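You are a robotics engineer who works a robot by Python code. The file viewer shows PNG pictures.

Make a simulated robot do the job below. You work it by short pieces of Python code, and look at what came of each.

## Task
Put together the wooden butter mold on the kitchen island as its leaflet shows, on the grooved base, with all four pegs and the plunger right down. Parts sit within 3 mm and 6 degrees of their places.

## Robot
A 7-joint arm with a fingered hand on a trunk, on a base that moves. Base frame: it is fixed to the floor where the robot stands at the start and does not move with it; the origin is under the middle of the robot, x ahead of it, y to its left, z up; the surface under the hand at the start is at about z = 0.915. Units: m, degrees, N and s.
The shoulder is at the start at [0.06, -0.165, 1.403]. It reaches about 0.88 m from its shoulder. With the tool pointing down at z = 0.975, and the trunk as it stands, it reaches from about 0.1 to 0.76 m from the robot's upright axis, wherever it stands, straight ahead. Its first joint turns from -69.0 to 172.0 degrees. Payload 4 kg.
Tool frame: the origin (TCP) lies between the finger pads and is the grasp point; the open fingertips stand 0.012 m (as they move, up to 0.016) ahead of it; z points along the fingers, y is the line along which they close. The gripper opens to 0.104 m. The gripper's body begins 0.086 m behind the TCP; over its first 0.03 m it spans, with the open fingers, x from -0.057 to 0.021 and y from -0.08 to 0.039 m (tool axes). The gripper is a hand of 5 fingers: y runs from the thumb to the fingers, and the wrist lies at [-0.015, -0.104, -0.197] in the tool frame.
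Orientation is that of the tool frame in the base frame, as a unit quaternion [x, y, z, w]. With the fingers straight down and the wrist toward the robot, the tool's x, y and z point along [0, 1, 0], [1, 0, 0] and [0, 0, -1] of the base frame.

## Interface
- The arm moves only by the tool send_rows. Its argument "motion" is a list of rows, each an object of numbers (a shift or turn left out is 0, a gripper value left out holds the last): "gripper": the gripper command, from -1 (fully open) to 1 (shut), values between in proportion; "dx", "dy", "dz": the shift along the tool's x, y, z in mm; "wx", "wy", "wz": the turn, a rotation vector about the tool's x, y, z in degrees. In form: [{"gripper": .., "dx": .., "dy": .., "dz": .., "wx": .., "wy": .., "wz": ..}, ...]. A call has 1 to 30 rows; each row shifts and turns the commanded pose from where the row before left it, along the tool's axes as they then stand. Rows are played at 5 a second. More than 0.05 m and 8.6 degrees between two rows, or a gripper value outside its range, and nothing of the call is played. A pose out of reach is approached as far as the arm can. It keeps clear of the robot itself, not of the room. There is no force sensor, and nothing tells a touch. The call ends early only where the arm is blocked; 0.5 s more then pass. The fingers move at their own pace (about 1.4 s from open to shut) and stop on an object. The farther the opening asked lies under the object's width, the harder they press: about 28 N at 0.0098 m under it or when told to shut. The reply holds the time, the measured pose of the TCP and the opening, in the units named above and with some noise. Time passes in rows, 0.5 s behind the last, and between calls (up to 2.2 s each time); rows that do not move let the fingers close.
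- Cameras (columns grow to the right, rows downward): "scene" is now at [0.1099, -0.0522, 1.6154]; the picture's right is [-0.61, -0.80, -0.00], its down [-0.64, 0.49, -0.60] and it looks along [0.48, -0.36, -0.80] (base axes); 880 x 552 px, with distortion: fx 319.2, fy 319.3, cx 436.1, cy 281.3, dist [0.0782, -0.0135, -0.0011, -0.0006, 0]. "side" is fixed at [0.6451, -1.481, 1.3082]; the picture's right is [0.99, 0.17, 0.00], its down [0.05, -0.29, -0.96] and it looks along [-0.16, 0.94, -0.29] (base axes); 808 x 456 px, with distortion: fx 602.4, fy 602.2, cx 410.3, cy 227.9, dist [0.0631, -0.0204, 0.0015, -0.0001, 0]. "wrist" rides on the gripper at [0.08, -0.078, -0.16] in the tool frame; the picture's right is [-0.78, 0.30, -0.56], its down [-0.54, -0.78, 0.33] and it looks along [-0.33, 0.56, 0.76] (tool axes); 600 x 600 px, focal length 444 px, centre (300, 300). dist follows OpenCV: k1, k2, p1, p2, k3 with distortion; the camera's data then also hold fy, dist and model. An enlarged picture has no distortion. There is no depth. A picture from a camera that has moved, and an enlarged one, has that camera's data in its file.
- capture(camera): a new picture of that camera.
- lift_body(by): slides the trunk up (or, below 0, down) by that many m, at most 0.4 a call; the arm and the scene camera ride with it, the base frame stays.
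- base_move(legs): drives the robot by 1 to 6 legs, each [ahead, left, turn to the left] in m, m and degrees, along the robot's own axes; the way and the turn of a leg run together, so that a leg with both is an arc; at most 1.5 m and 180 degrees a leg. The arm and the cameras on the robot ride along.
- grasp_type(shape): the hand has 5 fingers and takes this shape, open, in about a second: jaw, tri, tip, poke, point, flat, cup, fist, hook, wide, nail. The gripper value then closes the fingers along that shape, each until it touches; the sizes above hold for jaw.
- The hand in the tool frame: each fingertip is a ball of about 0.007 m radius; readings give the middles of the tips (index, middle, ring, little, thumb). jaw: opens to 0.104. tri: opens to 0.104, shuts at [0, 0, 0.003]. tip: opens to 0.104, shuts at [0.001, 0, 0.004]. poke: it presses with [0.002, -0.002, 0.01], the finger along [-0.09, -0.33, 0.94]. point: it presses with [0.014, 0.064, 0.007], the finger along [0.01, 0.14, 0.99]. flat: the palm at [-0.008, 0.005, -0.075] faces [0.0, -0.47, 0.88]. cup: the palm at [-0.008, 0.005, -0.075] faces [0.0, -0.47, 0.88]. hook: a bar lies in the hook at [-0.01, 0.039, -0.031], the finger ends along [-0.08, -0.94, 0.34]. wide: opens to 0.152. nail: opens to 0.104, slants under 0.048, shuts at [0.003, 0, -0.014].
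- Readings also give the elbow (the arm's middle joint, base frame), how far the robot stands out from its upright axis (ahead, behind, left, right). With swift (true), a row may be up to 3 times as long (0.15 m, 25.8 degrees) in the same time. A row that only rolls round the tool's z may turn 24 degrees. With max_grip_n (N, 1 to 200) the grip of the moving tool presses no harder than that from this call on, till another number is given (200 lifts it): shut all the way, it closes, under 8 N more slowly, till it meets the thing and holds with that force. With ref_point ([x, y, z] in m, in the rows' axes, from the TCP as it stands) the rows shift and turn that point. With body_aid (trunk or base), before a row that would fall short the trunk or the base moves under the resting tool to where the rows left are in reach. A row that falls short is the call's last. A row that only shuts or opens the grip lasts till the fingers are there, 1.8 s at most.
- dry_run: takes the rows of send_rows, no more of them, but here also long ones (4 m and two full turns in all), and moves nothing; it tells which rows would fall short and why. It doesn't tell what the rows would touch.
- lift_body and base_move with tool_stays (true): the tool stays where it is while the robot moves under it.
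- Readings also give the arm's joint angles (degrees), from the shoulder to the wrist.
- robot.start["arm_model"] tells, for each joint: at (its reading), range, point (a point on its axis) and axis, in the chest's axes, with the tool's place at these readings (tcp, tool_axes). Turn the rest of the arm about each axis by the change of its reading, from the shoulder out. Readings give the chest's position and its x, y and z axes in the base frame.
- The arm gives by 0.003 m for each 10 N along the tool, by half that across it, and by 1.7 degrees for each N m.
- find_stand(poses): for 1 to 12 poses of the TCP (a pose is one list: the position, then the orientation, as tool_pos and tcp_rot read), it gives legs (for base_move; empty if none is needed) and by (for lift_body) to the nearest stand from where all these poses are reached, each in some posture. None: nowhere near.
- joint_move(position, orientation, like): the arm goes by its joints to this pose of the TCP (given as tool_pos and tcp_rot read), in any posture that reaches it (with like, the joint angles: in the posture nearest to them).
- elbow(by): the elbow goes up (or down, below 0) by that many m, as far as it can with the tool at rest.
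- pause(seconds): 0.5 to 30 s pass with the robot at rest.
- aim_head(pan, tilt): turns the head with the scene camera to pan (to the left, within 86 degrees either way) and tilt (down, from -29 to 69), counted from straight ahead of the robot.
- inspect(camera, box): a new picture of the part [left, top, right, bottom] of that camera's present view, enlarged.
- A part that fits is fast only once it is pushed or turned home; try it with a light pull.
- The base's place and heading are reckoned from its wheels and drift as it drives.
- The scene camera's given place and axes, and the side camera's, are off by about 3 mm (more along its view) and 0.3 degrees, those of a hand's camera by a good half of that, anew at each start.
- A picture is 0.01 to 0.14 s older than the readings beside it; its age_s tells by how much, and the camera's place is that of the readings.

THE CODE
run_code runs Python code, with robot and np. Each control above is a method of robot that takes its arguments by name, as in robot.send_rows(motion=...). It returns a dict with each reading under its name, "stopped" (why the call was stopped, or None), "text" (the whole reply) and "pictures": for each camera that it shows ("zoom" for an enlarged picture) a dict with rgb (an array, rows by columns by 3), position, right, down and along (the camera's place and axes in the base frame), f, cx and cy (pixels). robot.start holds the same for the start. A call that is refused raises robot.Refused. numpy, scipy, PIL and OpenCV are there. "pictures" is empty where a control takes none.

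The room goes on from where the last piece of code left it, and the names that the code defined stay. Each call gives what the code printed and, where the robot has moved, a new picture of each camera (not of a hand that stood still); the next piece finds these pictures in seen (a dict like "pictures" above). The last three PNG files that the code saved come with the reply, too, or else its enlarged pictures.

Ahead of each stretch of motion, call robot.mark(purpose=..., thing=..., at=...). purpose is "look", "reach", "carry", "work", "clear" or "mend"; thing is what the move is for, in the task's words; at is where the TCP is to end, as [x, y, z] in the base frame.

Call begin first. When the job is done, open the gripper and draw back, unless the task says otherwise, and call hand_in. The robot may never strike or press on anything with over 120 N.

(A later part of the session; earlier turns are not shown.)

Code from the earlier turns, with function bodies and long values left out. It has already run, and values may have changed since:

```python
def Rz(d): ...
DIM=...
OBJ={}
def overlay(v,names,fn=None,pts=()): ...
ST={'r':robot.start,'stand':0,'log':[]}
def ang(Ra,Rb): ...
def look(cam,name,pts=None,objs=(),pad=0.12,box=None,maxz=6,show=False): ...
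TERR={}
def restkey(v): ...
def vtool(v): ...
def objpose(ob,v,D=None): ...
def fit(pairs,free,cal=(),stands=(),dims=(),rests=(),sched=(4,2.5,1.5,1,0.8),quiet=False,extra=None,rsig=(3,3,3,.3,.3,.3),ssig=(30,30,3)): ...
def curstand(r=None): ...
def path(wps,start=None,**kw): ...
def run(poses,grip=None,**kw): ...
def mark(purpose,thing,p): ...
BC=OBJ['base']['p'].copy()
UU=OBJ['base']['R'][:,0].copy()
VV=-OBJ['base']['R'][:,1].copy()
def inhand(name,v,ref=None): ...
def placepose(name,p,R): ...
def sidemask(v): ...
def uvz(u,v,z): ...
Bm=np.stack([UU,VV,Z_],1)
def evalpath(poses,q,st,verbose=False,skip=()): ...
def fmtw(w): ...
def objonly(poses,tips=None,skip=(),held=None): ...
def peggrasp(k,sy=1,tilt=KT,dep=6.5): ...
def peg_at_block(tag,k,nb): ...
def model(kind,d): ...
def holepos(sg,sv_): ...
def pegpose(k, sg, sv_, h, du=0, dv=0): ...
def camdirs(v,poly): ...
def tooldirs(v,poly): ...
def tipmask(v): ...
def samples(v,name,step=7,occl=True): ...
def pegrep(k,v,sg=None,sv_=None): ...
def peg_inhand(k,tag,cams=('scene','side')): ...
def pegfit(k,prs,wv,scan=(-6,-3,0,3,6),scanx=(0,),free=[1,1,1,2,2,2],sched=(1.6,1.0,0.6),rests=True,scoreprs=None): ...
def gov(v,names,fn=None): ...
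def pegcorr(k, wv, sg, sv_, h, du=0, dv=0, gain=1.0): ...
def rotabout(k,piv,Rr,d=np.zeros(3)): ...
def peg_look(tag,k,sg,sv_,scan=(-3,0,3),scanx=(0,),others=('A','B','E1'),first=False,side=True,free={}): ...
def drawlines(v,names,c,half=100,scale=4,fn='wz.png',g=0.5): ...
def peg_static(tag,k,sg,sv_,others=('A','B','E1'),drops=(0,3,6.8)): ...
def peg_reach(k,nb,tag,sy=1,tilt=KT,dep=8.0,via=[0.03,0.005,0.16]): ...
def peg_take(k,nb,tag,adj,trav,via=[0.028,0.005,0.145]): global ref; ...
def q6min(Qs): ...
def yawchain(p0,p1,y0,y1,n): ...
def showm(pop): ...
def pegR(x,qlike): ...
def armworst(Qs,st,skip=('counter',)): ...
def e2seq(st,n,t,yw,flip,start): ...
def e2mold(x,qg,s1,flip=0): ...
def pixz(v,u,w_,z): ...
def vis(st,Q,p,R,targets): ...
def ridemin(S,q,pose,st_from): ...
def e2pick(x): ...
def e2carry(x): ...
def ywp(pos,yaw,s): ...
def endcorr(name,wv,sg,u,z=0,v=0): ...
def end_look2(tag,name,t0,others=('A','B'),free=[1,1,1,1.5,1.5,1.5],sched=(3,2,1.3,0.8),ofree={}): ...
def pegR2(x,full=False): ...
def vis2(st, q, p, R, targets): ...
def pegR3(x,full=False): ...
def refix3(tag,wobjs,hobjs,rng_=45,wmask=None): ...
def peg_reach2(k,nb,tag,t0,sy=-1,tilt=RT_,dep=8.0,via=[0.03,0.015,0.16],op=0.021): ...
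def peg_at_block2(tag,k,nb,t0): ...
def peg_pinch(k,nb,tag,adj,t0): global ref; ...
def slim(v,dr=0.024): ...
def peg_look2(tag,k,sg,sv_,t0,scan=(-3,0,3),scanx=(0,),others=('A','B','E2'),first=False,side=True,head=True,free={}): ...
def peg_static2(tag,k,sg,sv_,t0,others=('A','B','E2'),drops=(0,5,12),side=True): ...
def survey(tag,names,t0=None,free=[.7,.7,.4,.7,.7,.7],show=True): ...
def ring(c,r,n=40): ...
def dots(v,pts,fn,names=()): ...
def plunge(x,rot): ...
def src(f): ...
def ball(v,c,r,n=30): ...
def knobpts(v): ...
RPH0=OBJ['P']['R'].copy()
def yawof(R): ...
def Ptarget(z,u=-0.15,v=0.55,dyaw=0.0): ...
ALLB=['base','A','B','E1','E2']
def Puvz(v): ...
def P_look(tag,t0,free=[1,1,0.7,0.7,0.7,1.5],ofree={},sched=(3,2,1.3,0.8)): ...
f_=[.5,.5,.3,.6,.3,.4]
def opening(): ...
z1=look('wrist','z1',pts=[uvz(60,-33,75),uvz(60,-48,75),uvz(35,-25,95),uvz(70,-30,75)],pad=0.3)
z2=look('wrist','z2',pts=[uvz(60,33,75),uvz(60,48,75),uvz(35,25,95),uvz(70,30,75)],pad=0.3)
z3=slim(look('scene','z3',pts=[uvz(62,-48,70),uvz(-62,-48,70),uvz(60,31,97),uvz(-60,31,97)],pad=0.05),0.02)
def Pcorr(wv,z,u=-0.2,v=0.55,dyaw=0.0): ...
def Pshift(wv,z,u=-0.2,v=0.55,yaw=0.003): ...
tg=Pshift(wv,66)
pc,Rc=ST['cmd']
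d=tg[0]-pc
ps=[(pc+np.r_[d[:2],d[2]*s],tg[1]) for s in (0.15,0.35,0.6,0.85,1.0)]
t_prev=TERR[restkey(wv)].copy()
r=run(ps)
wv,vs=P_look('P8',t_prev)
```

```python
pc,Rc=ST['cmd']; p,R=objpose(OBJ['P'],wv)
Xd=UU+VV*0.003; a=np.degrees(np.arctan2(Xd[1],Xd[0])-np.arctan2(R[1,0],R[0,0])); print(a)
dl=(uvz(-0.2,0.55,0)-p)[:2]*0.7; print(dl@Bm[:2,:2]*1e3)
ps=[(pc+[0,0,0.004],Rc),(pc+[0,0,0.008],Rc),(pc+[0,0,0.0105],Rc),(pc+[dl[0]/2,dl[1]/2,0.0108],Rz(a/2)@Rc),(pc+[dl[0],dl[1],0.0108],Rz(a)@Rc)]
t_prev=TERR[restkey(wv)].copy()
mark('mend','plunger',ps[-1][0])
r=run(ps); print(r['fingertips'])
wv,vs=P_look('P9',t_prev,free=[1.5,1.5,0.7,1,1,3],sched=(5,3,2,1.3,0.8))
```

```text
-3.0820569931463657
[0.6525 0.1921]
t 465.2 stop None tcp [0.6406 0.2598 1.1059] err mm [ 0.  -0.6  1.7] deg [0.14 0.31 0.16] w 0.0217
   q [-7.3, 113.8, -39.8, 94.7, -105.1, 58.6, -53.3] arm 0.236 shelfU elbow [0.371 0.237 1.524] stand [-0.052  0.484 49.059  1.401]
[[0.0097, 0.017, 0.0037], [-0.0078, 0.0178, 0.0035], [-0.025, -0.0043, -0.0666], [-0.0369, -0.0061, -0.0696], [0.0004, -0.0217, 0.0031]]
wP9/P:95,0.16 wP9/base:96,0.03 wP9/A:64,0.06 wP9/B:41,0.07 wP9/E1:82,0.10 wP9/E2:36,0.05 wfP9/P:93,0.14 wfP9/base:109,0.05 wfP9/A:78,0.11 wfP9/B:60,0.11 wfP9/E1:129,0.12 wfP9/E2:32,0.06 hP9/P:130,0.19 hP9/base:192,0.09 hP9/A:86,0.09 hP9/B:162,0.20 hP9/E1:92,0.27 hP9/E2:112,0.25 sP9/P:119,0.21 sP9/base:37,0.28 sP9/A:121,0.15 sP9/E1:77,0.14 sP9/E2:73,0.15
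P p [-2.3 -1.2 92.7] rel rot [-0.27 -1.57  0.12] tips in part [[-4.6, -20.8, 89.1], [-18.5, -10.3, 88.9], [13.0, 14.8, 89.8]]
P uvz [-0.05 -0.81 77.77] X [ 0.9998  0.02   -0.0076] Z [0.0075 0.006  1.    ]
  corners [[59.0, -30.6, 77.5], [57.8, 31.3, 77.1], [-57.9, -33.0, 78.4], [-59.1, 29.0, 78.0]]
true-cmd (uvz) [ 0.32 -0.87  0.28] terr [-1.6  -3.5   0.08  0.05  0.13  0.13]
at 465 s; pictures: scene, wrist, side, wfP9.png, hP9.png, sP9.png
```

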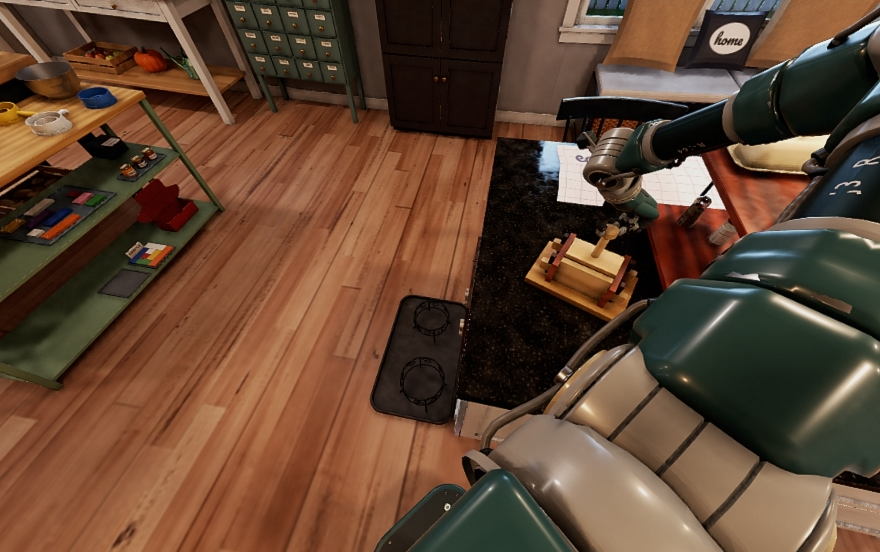

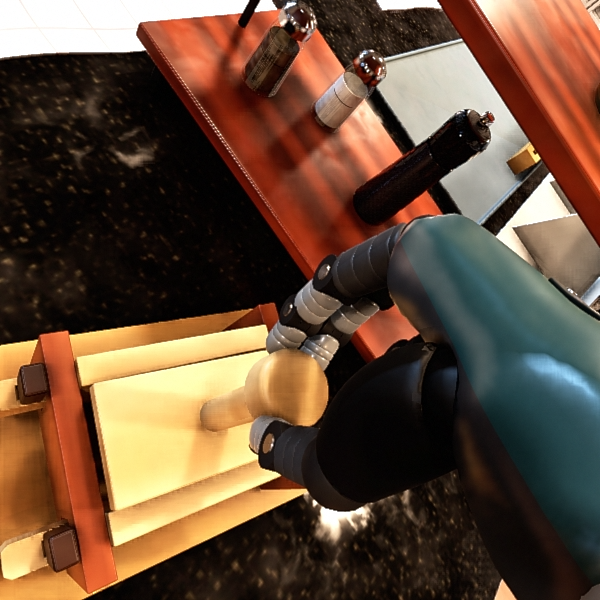

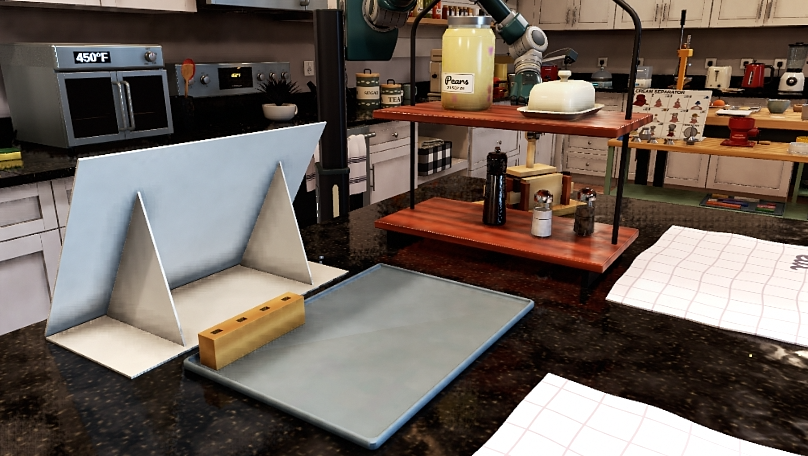

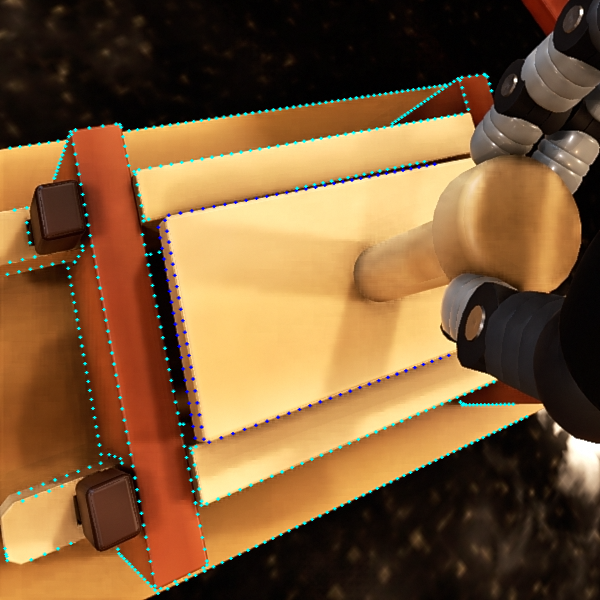

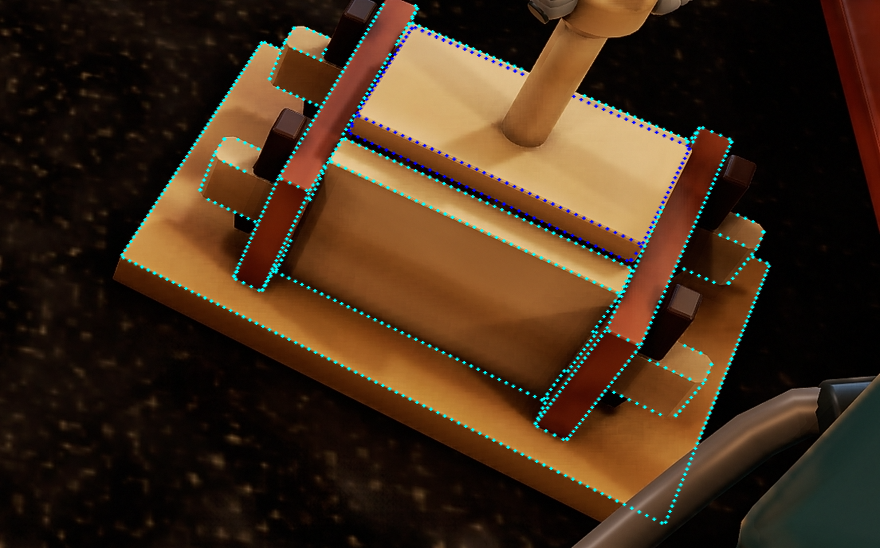

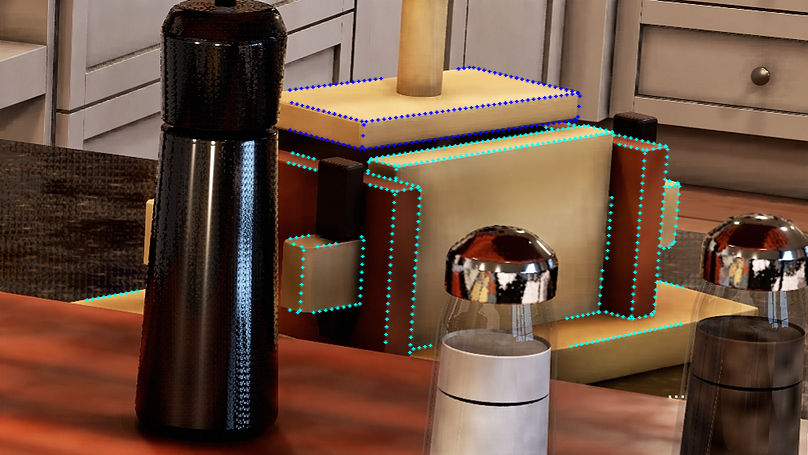

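```python
def Ptilt(z,u=-0.2,v=0.55,th=0.0,yaw=0.003):
    Xd=UU+VV*yaw; Xd/=np.linalg.norm(Xd); Vd=np.cross(Xd,[0,0,1.]); Vd*=np.sign(Vd@VV)
    t=np.radians(th); Zd=np.array([0,0,1.])*np.cos(t)-Vd*np.sin(t)
    return placepose('P',uvz(u,v,z),np.stack([Xd,np.cross(Zd,Xd),Zd],1))
def relto(wv,tg):
    tp,tR=vtool(wv); pc,Rc=ST['cmd']; return pc+(tg[0]-tp),tg[1]@tR.T@Rc
def showc(tgs):
    o=OBJ['P']
    for p,R in tgs:
        pp,RR=p+R@o['p'],R@o['R']; print([((pp+RR@np.array([a*DIM['pL'],b*DIM['pW'],0])/1e3-BC)@Bm*1e3).round(1).tolist() for a in (1,-1) for b in (1,-1)])
tgs=[Ptilt(78.3,v=1.0,th=1.0,yaw=0.012),Ptilt(78.5,v=2.5,th=2.8),Ptilt(77.6,v=2.6,th=4.4),Ptilt(76.2,v=2.6,th=5),Ptilt(75.0,v=2.6,th=5)]
showc(tgs); objonly(tgs,held='P')
ps=[relto(wv,t) for t in tgs]
q3,w_,tr,Qs=evalpath(ps,np.radians(ST['r']['joint angles']),curstand()); print(fmtw(w_),np.degrees(q3).round())
t_prev=TERR[restkey(wv)].copy()
mark('carry','plunger',Ptarget(0)[0])
r=run(ps); print(r['fingertips'])
wv,vs=P_look('P10',t_prev,free=[1.5,1.5,0.7,1,1,3],sched=(5,3,2,1.3,0.8))
```

```text
[[58.7, -29.3, 77.8], [57.9, 32.7, 78.8], [-58.3, -30.7, 77.8], [-59.1, 31.3, 78.8]]
[[58.4, -28.3, 77.0], [58.2, 33.6, 80.0], [-58.6, -28.6, 77.0], [-58.8, 33.3, 80.0]]
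[[58.4, -28.1, 75.2], [58.2, 33.7, 80.0], [-58.6, -28.5, 75.2], [-58.8, 33.3, 80.0]]
[[58.4, -28.1, 73.5], [58.2, 33.7, 78.9], [-58.6, -28.5, 73.5], [-58.8, 33.3, 78.9]]
[[58.4, -28.1, 72.3], [58.2, 33.7, 77.7], [-58.6, -28.5, 72.3], [-58.8, 33.3, 77.7]]
B3 B4 B4 A4 A3
e 0.000 arm 0.227 jm 32.272 selfc 0.257 hand 0.090 [  -8.  114.  -42.   98. -113.   57.  -43.]
t 466.5 stop None tcp [0.6352 0.2621 1.103 ] err mm [-0.2  0.4  1.8] deg [ 0.15 -0.07 -0.13] w 0.0217
   q [-7.9, 114.5, -41.5, 99.6, -114.2, 57.9, -42.1] arm 0.236 shelfU elbow [0.371 0.239 1.527] stand [-0.052  0.484 49.07   1.401]
[[0.0097, 0.017, 0.0037], [-0.0078, 0.0178, 0.0035], [-0.025, -0.0043, -0.0666], [-0.0369, -0.0061, -0.0696], [0.0004, -0.0217, 0.0031]]
wP10/P:99,0.04 wP10/base:120,0.05 wP10/A:45,0.04 wP10/B:69,0.16 wP10/E1:79,0.14 wP10/E2:31,0.05 wfP10/P:95,0.03 wfP10/base:137,0.08 wfP10/A:60,0.07 wfP10/B:88,0.18 wfP10/E1:121,0.14 wfP10/E2:28,0.09 hP10/P:83,0.14 hP10/base:191,0.08 hP10/A:68,0.11 hP10/B:160,0.22 hP10/E1:95,0.23 hP10/E2:122,0.25 sP10/P:106,0.59 sP10/base:38,0.22 sP10/A:102,0.17 sP10/E1:73,0.13 sP10/E2:74,0.13
P p [-2.8 -1.3 93.4] rel rot [-0.17 -1.43  0.13] tips in part [[-4.0, -21.3, 89.8], [-18.0, -10.7, 89.6], [13.6, 14.4, 90.4]]
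P uvz [-0.08  3.57 73.12] X [0.9999 0.0093 0.0042] Z [-0.0033 -0.0929  0.9957]
  corners [[58.7, -26.7, 70.5], [58.1, 35.0, 76.2], [-58.3, -27.8, 70.0], [-58.9, 33.9, 75.8]]
true-cmd (uvz) [ 0.66 -0.06 -0.94] terr [-0.48 -4.42 -1.25 -0.05  0.21  0.05]
at 467 s; pictures: scene, wrist, side, wfP10.png, hP10.png, sP10.png
```

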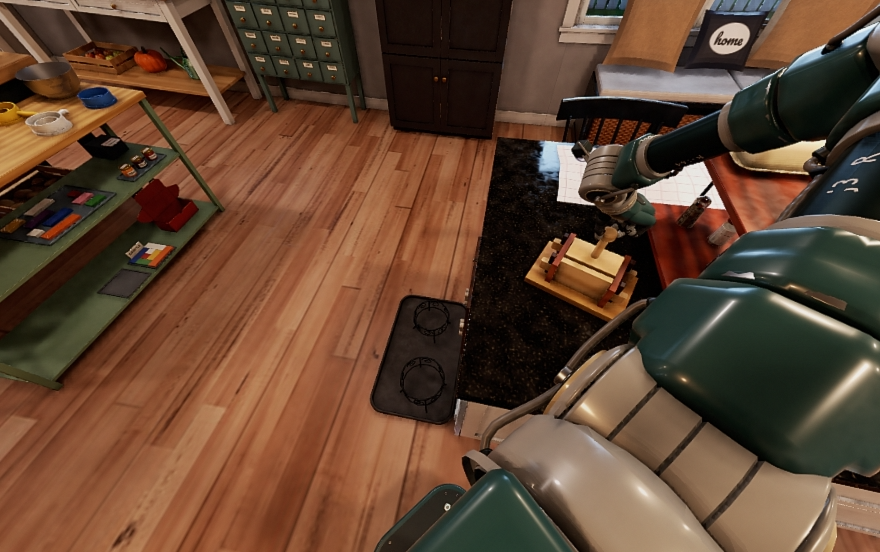

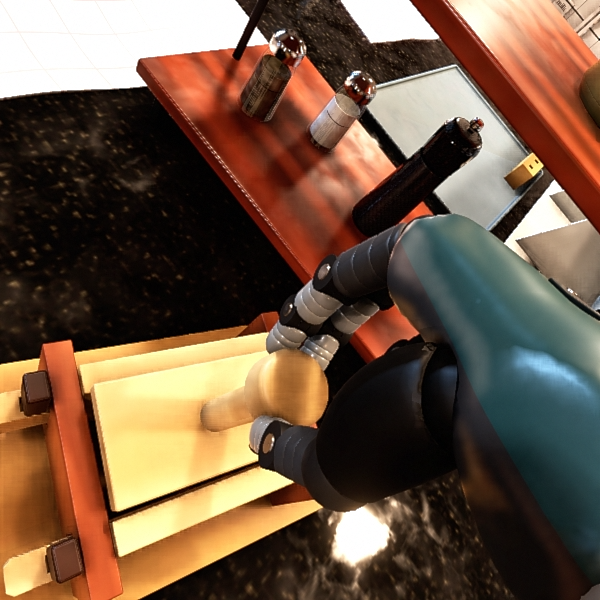

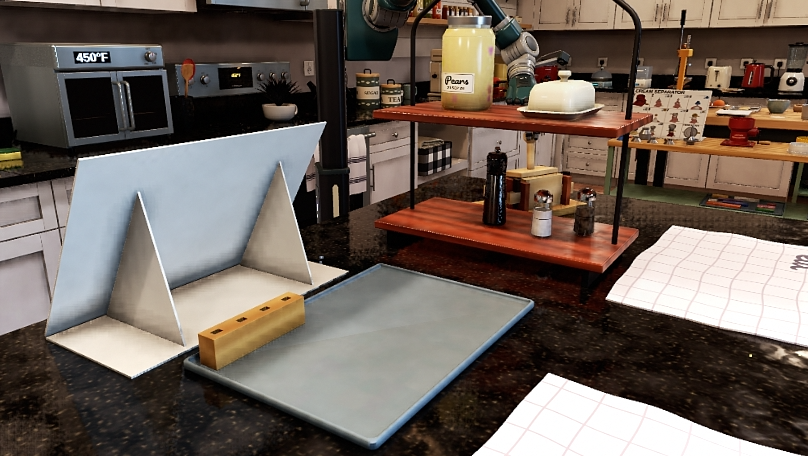

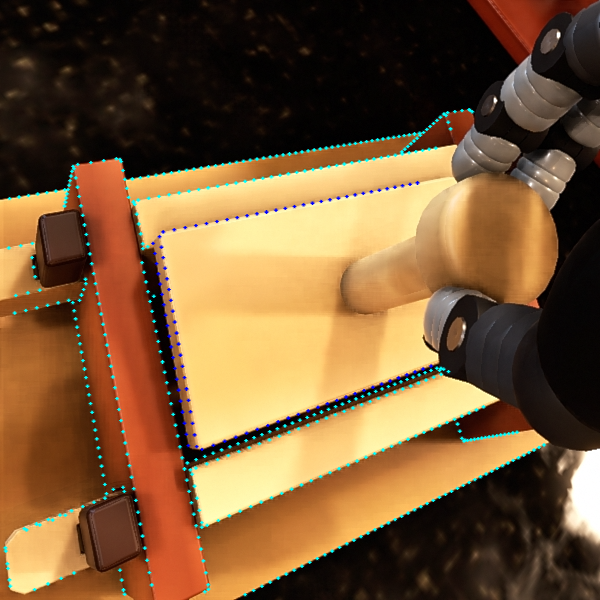

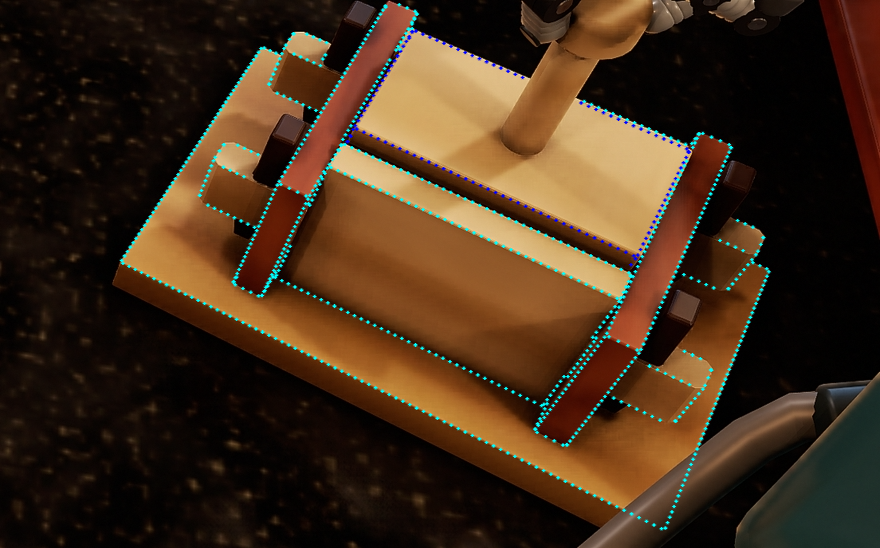

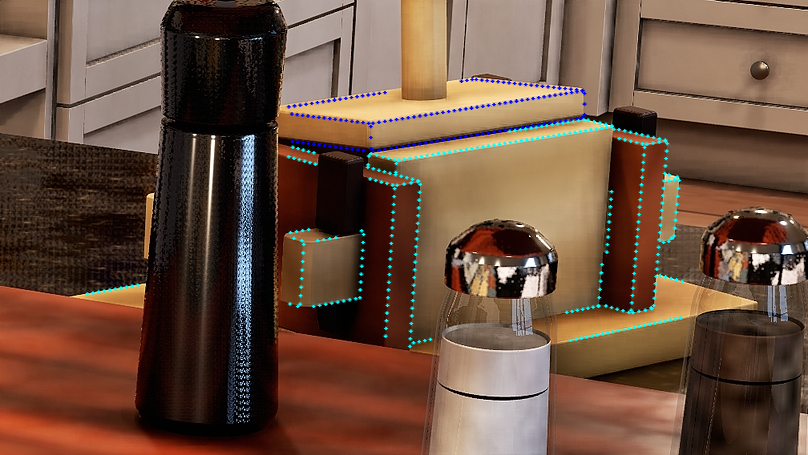

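```python
z1=look('wrist','z1',pts=[uvz(62,-25,82),uvz(62,-40,75),uvz(15,-25,82),uvz(15,-40,75)],pad=0.05)
z2=look('wrist','z2',pts=[uvz(-10,-25,82),uvz(-10,-40,75),uvz(25,-25,82),uvz(25,-40,75)],pad=0.05)
z3=sidemask(look('side','z3',pts=[uvz(62,35,70),uvz(-62,35,70),uvz(-60,-31,90),uvz(60,31,90)],pad=0.05))
print(DIM['pT'])
s=fit([(v,o) for v in vs+[z1,z2,z3] for o in ['P']+ALLB],{'P':[1,1,1.5,1,1,1.5]},rests=[wv],stands=[ST['stand']],sched=(3,2.5,2,1.3,0.8),ssig=(1,1,0.1),rsig=(6,6,6,.5,.5,.5))
Puvz(wv); inhand('P',wv,RPH0); print(TERR[restkey(wv)].round(2))
overlay(z1,['P']+ALLB,'a.png'); overlay(z2,['P']+ALLB,'b.png'); overlay(z3,['P']+ALLB,'c.png')
```

```text
10.989776155403236
wP10/P:95,0.08 wP10/base:120,0.06 wP10/A:45,0.04 wP10/B:69,0.16 wP10/E1:79,0.14 wP10/E2:31,0.06 wfP10/P:93,0.07 wfP10/base:137,0.10 wfP10/A:60,0.06 wfP10/B:88,0.17 wfP10/E1:121,0.14 wfP10/E2:28,0.08 hP10/P:89,0.57 hP10/base:191,0.08 hP10/A:69,0.12 hP10/B:160,0.22 hP10/E1:95,0.24 hP10/E2:122,0.26 sP10/P:108,0.28 sP10/base:38,0.22 sP10/A:102,0.17 sP10/E1:73,0.13 sP10/E2:74,0.13 z1/P:31,0.07 z1/base:21,0.52 z1/B:40,0.17 z1/E1:8,0.48 z2/P:18,0.07 z2/base:24,0.43 z2/B:39,0.12 z2/E2:1,0.61 z3/P:108,0.34 z3/base:37,0.28 z3/A:102,0.23 z3/E1:77,0.15 z3/E2:74,0.17
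P uvz [-0.01  3.41 73.5 ] X [0.9999 0.0113 0.0062] Z [-0.0052 -0.0804  0.9967]
  corners [[58.8, -26.8, 71.4], [58.1, 35.0, 76.4], [-58.1, -28.1, 70.7], [-58.9, 33.6, 75.6]]
P p [-2.8 -1.5 93. ] rel rot [ 0.45 -1.82  0.26] tips in part [[-3.9, -20.3, 89.7], [-17.9, -9.7, 89.4], [13.6, 15.5, 89.9]]
[-0.51 -4.44 -1.22 -0.04  0.2   0.04]
at 467 s; pictures: a.png, b.png, c.png
```

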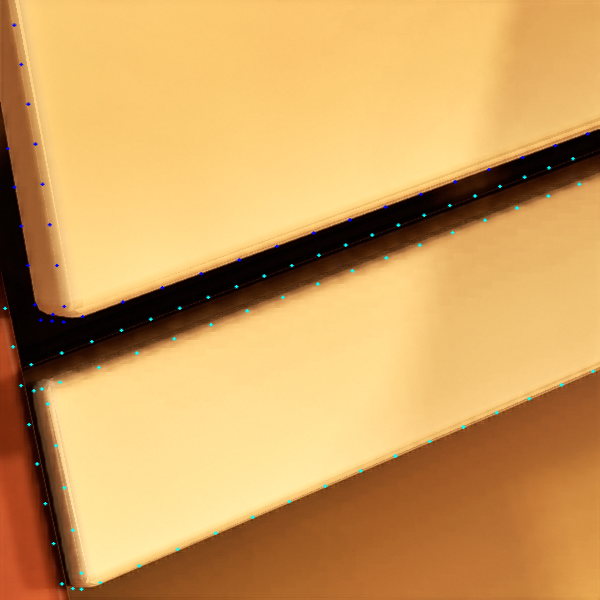

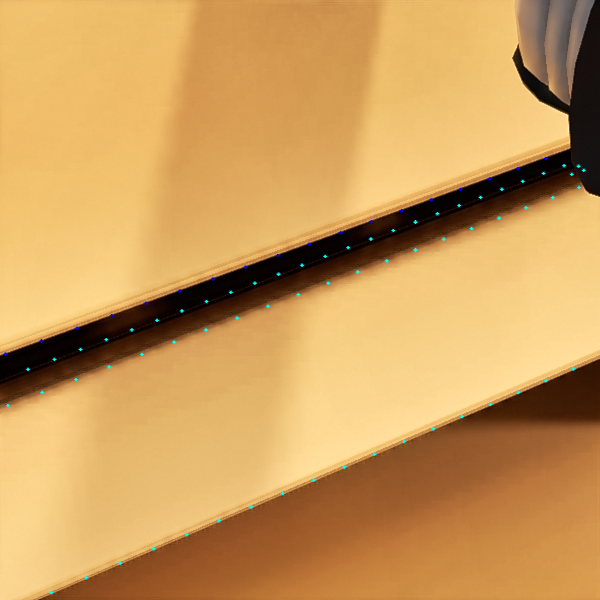

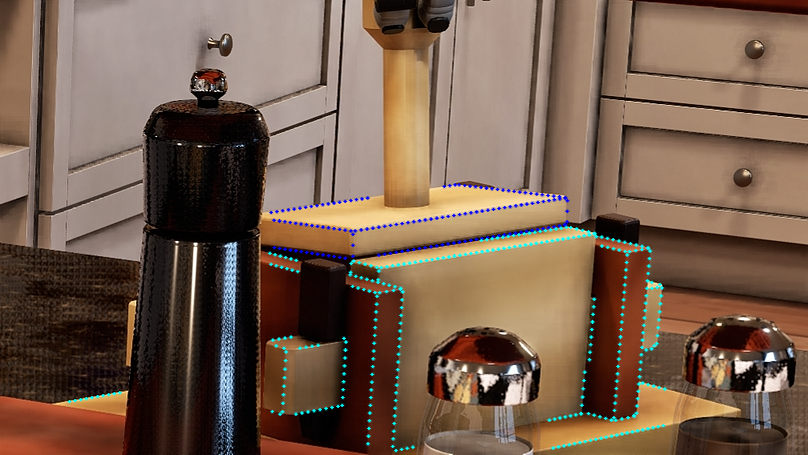

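```python
tgs=[Ptilt(73.9,v=1.6,th=4.8,yaw=0.006),Ptilt(73.9,v=-0.1,th=4.8),Ptilt(73.3,v=-0.1,th=4.8),Ptilt(71.3,v=-0.1,th=4.4),Ptilt(68.8,v=0.15,th=3.4)]
showc(tgs)
ps=[relto(wv,t) for t in tgs]
t_prev=TERR[restkey(wv)].copy()
r=run(ps); print(r['fingertips'])
wv,vs=P_look('P11',t_prev,free=[1.5,1.5,0.7,1,1,3],sched=(4,3,2,1.3,0.8))
```

```text
[[58.5, -28.9, 71.3], [58.1, 32.8, 76.5], [-58.5, -29.6, 71.3], [-58.9, 32.1, 76.5]]
[[58.4, -30.8, 71.3], [58.2, 31.0, 76.5], [-58.6, -31.2, 71.3], [-58.8, 30.6, 76.5]]
[[58.4, -30.8, 70.7], [58.2, 31.0, 75.9], [-58.6, -31.2, 70.7], [-58.8, 30.6, 75.9]]
[[58.4, -30.8, 68.9], [58.2, 31.0, 73.7], [-58.6, -31.2, 68.9], [-58.8, 30.6, 73.7]]
[[58.4, -30.6, 67.0], [58.2, 31.3, 70.6], [-58.6, -31.0, 67.0], [-58.8, 30.9, 70.6]]
t 467.9 stop None tcp [0.6356 0.2609 1.0981] err mm [ 1.2 -1.6  1.5] deg [-0.11  0.11 -0.03] w 0.0217
   q [-8.3, 114.0, -41.1, 98.9, -113.3, 57.9, -44.2] arm 0.235 shelfU elbow [0.372 0.238 1.524] stand [-0.052  0.484 49.077  1.401]
[[0.0097, 0.017, 0.0037], [-0.0078, 0.0178, 0.0035], [-0.025, -0.0043, -0.0666], [-0.0369, -0.0061, -0.0696], [0.0011, -0.0217, 0.0033]]
wP11/P:95,0.08 wP11/base:86,0.04 wP11/A:50,0.04 wP11/B:68,0.19 wP11/E1:73,0.15 wP11/E2:31,0.06 wfP11/P:93,0.09 wfP11/base:101,0.04 wfP11/A:64,0.06 wfP11/B:83,0.20 wfP11/E1:127,0.16 wfP11/E2:29,0.13 hP11/P:89,0.15 hP11/base:191,0.07 hP11/A:88,0.10 hP11/B:162,0.20 hP11/E1:96,0.24 hP11/E2:114,0.22 sP11/P:75,0.25 sP11/base:37,0.27 sP11/A:121,0.15 sP11/B:13,0.01 sP11/E1:75,0.14 sP11/E2:72,0.14
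P p [-2.7 -1.5 93.3] rel rot [-0.02 -1.74  0.94] tips in part [[-4.1, -20.9, 89.8], [-18.2, -10.5, 89.5], [13.6, 14.6, 90.1]]
P uvz [-1.2   0.89 68.78] X [ 0.9999  0.0143 -0.006 ] Z [ 0.0069 -0.066   0.9978]
  corners [[57.7, -29.2, 66.4], [56.8, 32.7, 70.5], [-59.3, -30.9, 67.1], [-60.1, 31.0, 71.2]]
true-cmd (uvz) [-0.17  0.6  -0.66] terr [-1.7  -3.46 -0.66  0.08  0.1  -0.02]
at 468 s; pictures: scene, wrist, side, wfP11.png, hP11.png, sP11.png
```

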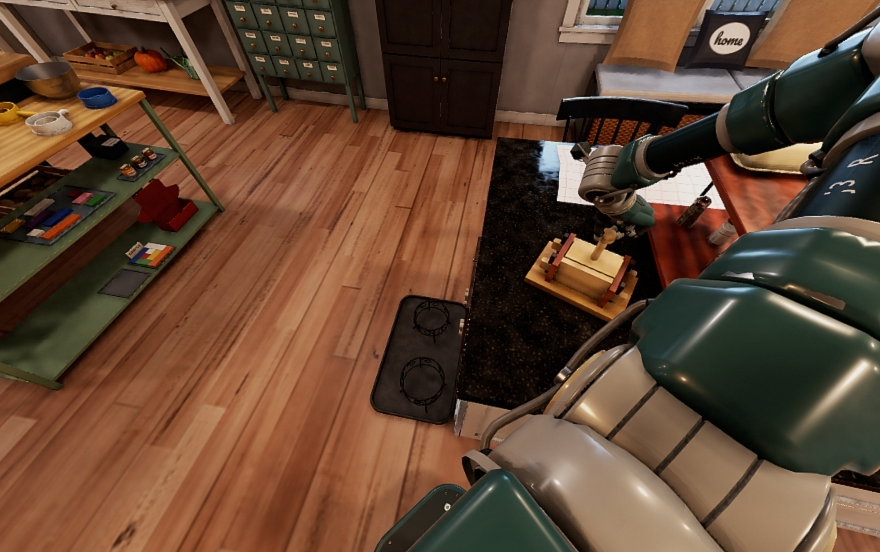

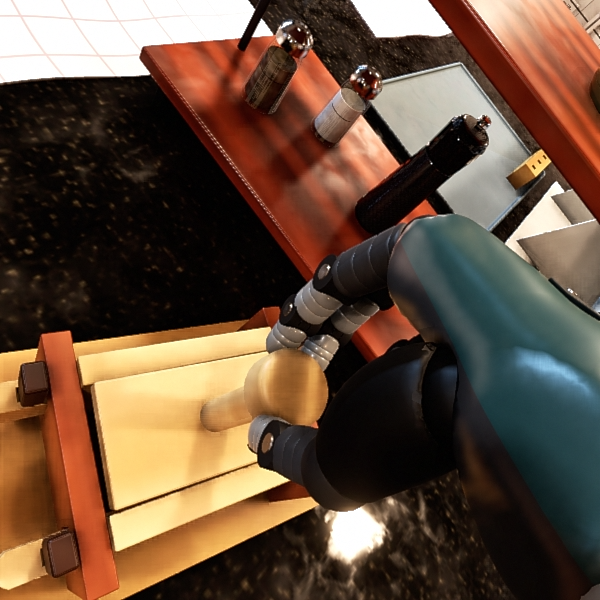

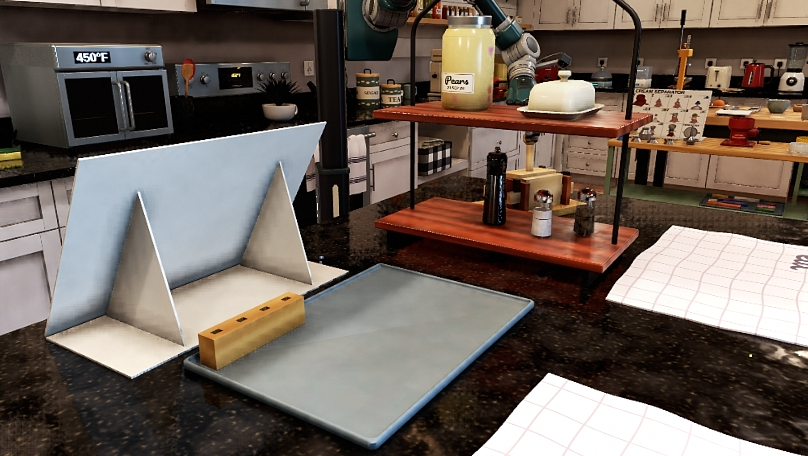

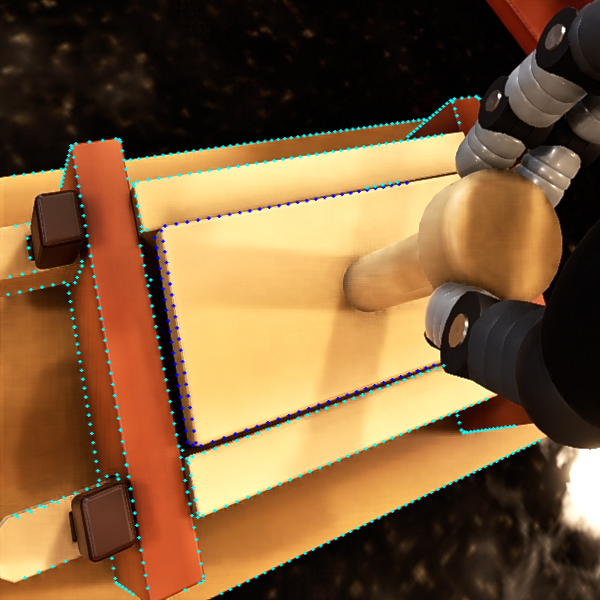

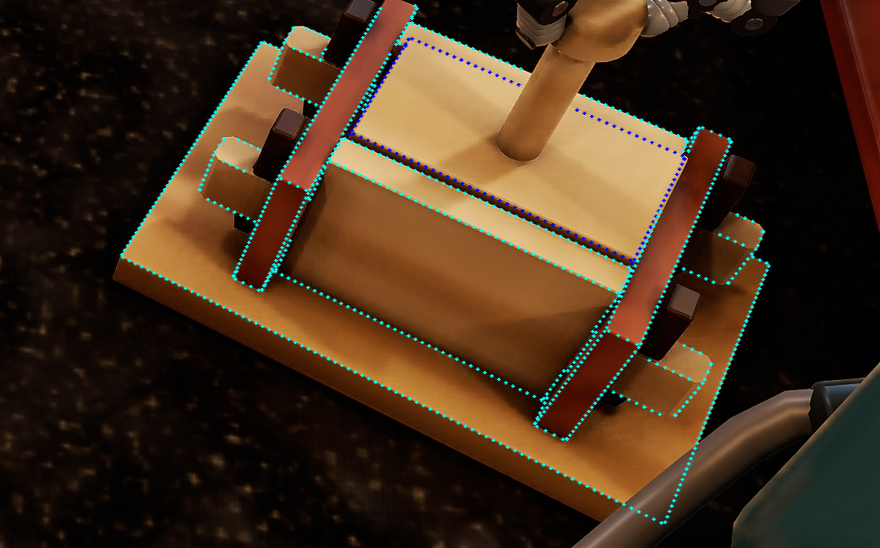

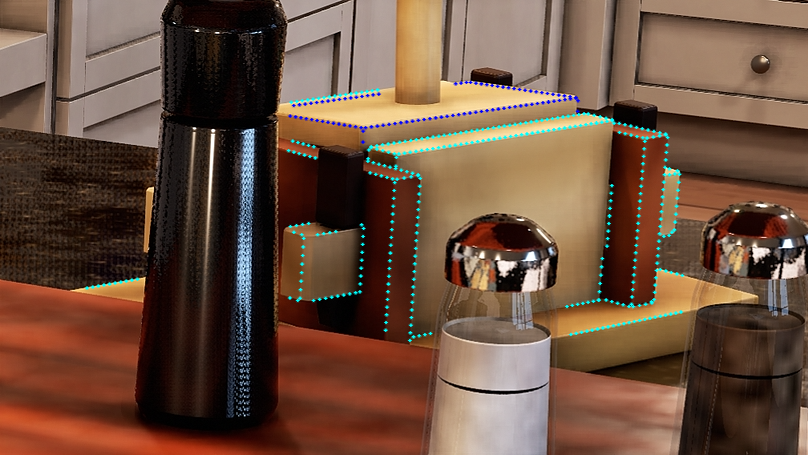

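```python
tgs=[Ptilt(66.5,u=-0.5,v=0.6,th=2.8,yaw=0.007),Ptilt(62.5,u=-0.2,v=0.55,th=1.6),Ptilt(56,v=0.5,th=0.6),Ptilt(48,v=0.5),Ptilt(40,v=0.5),Ptilt(34,v=0.5)]
ps=[relto(wv,t) for t in tgs]
objonly([Ptilt(34),Ptilt(0)])
t_prev=TERR[restkey(wv)].copy()
r=run(ps); print(r['fingertips'])
wv,vs=P_look('P12',t_prev,free=[1.5,1.5,0.7,0.7,0.7,2],sched=(4,3,2,1.3,0.8))
```

```text
A43 A11
t 469.5 stop None tcp [0.6397 0.2595 1.064 ] err mm [-0.2 -1.1  2. ] deg [-0.12  0.01 -0.06] w 0.0217
   q [-10.5, 108.1, -38.2, 93.1, -112.3, 57.3, -49.9] arm 0.217 shelfU elbow [0.38  0.231 1.491] stand [-0.052  0.484 49.079  1.401]
[[0.0097, 0.017, 0.0037], [-0.0078, 0.0178, 0.0035], [-0.025, -0.0043, -0.0666], [-0.0369, -0.0061, -0.0696], [0.0011, -0.0217, 0.0033]]
wP12/P:47,0.11 wP12/base:83,0.04 wP12/A:67,0.08 wP12/B:56,0.17 wP12/E1:97,0.13 wP12/E2:21,0.07 wfP12/P:40,0.24 wfP12/base:97,0.07 wfP12/A:84,0.35 wfP12/B:72,0.33 wfP12/E1:119,0.13 wfP12/E2:18,0.13 hP12/P:44,0.04 hP12/base:195,0.08 hP12/A:111,0.22 hP12/B:162,0.19 hP12/E1:95,0.19 hP12/E2:130,0.22 sP12/base:37,0.27 sP12/A:121,0.15 sP12/B:34,0.22 sP12/E1:101,0.10 sP12/E2:74,0.15
P p [-3.2 -0.7 92.9] rel rot [-0.36 -1.74  1.4 ] tips in part [[-3.4, -21.0, 89.3], [-17.6, -10.8, 89.0], [13.9, 14.6, 89.9]]
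P uvz [-0.71  0.09 34.59] X [ 0.9999  0.0114 -0.0041] Z [ 0.0042 -0.0052  1.    ]
  corners [[58.1, -30.2, 34.2], [57.4, 31.7, 34.5], [-58.8, -31.6, 34.7], [-59.5, 30.4, 35.0]]
true-cmd (uvz) [ 0.16 -0.14 -0.45] terr [-0.99 -3.35 -0.99  0.05  0.18  0.01]
at 469 s; pictures: scene, wrist, side, wfP12.png, hP12.png, sP12.png
```

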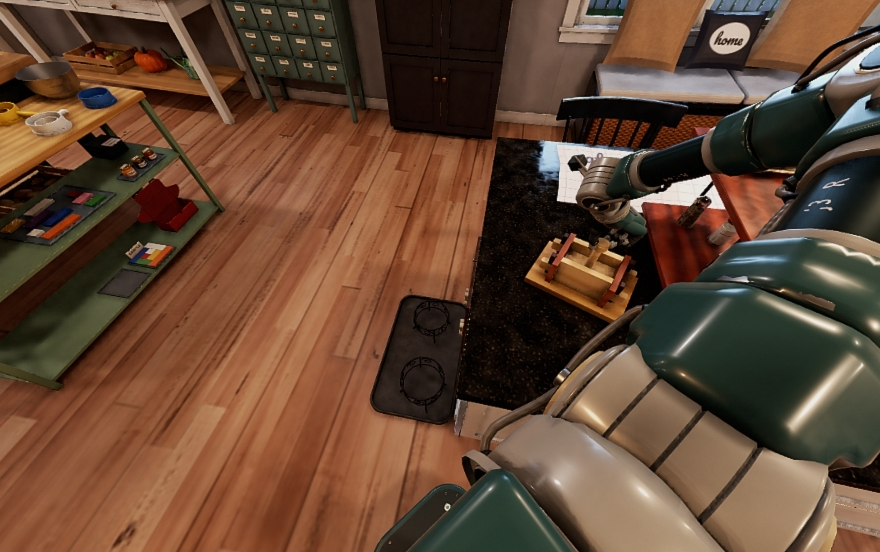

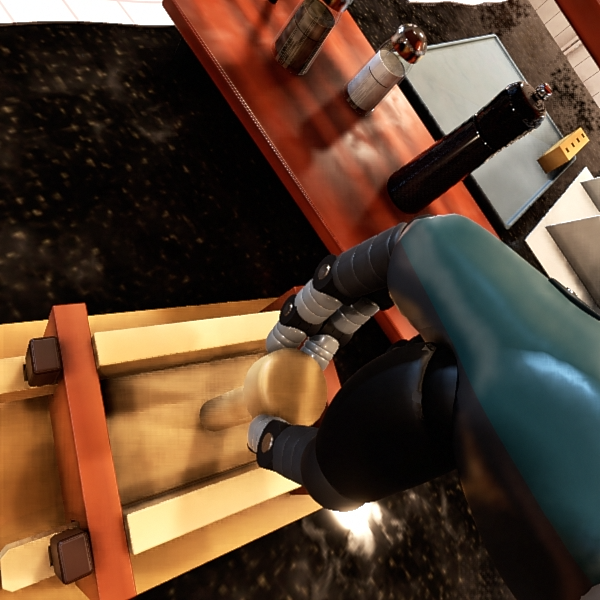

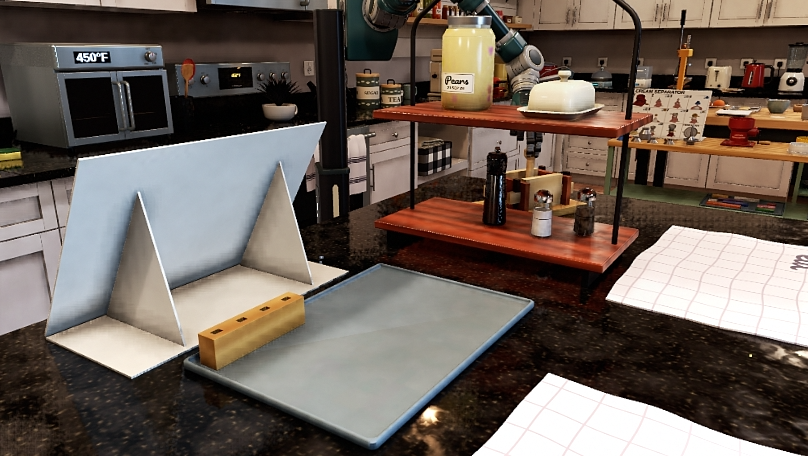

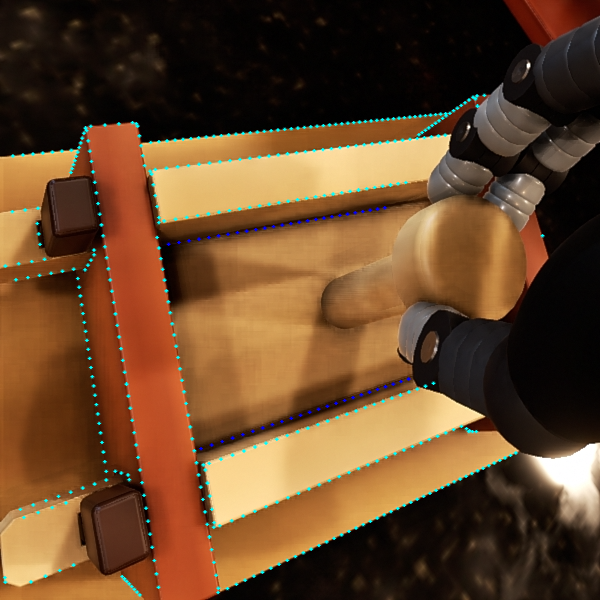

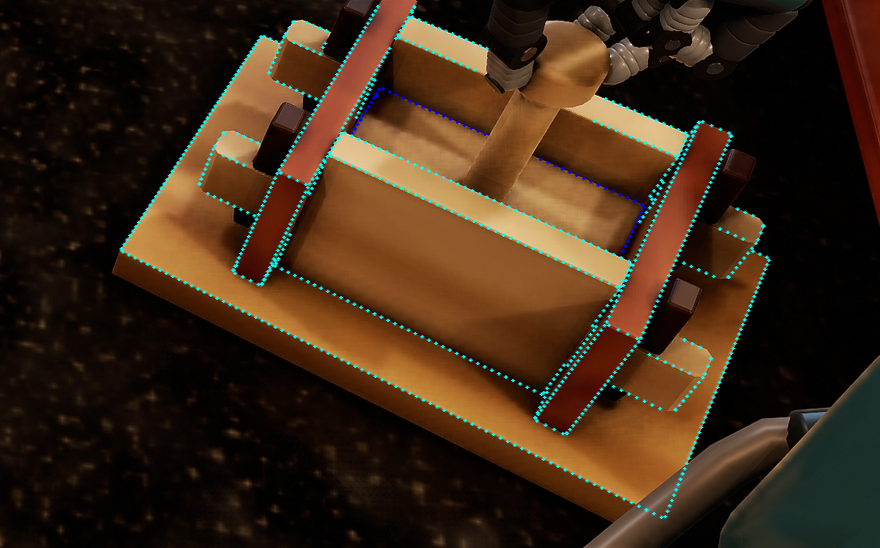

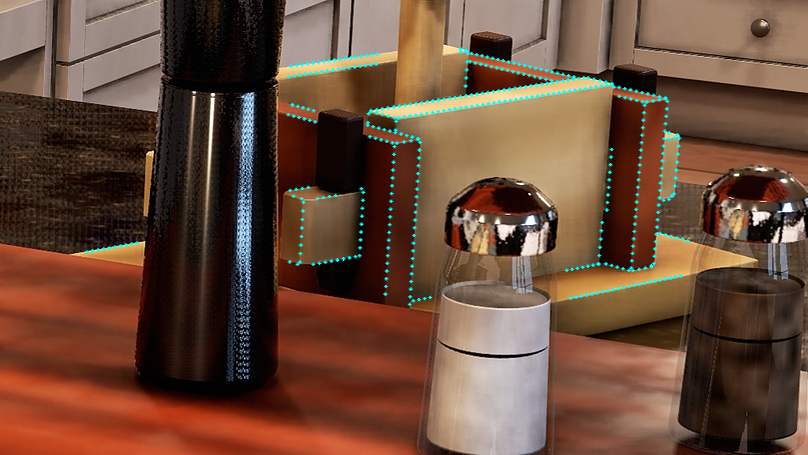

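```python
tgs=[Ptilt(z,u=-0.1,v=0.35,yaw=0.004) for z in (30,22,14,7,2,-1,-3)]
ps=[relto(wv,t) for t in tgs]
t_prev=TERR[restkey(wv)].copy()
r=run(ps); print(r['fingertips'])
wv,vs=P_look('P13',t_prev,free=[1,1,0.7,0.5,0.5,2],sched=(4,3,2,1.3,0.8))
sz=look('side','sK',pts=[uvz(0,0,60),uvz(0,0,125),uvz(50,0,90),uvz(-50,0,90)],pad=0.1); hz=look('scene','hK',pts=[uvz(0,0,60),uvz(0,0,125),uvz(50,0,90),uvz(-50,0,90)],pad=0.1)
dots(sz,knobpts(sz),'a.png',['A','B']); dots(hz,knobpts(hz),'b.png',['A','B']); dots(vs[1],knobpts(vs[1]),'c.png',['P']+ALLB)
```

```text
t 471.0 stop None tcp [0.6399 0.2584 1.0284] err mm [-0.8 -2.1  4.1] deg [-0.13 -0.09  0.01] w 0.0222
   q [-12.6, 101.9, -35.4, 89.8, -117.1, 58.0, -49.9] arm 0.202 shelfU elbow [0.384 0.223 1.456] stand [-0.052  0.484 49.082  1.402]
[[0.0097, 0.017, 0.0037], [-0.0078, 0.0178, 0.0035], [-0.025, -0.0043, -0.0666], [-0.0369, -0.0061, -0.0696], [0.0011, -0.0217, 0.0033]]
wP13/P:33,0.25 wP13/base:77,0.04 wP13/A:60,0.12 wP13/B:50,0.22 wP13/E1:103,0.15 wP13/E2:5,0.05 wfP13/P:35,0.37 wfP13/base:95,0.08 wfP13/A:76,0.30 wfP13/B:62,0.41 wfP13/E1:113,0.14 wfP13/E2:11,0.18 hP13/base:198,0.09 hP13/A:97,0.23 hP13/B:160,0.25 hP13/E1:93,0.23 hP13/E2:133,0.21 sP13/base:37,0.19 sP13/A:122,0.10 sP13/B:18,0.11 sP13/E1:98,0.10 sP13/E2:74,0.14
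P p [-2.9 -0.5 93.2] rel rot [-0.37 -1.76 -0.09] tips in part [[-4.0, -20.6, 89.6], [-17.9, -10.0, 89.3], [14.3, 14.6, 90.2]]
P uvz [-0.8   1.13  0.21] X [ 0.9997 -0.0232 -0.0006] Z [ 0.0005 -0.003   1.    ]
  corners [[57.0, -31.2, 0.1], [58.4, 30.8, 0.3], [-60.0, -28.5, 0.2], [-58.6, 33.5, 0.3]]
true-cmd (uvz) [-0.53  0.03  3.06] terr [-0.5  -2.96  0.46 -0.01  0.13  0.01]
at 471 s; pictures: scene, wrist, side, a.png, b.png, c.png
```

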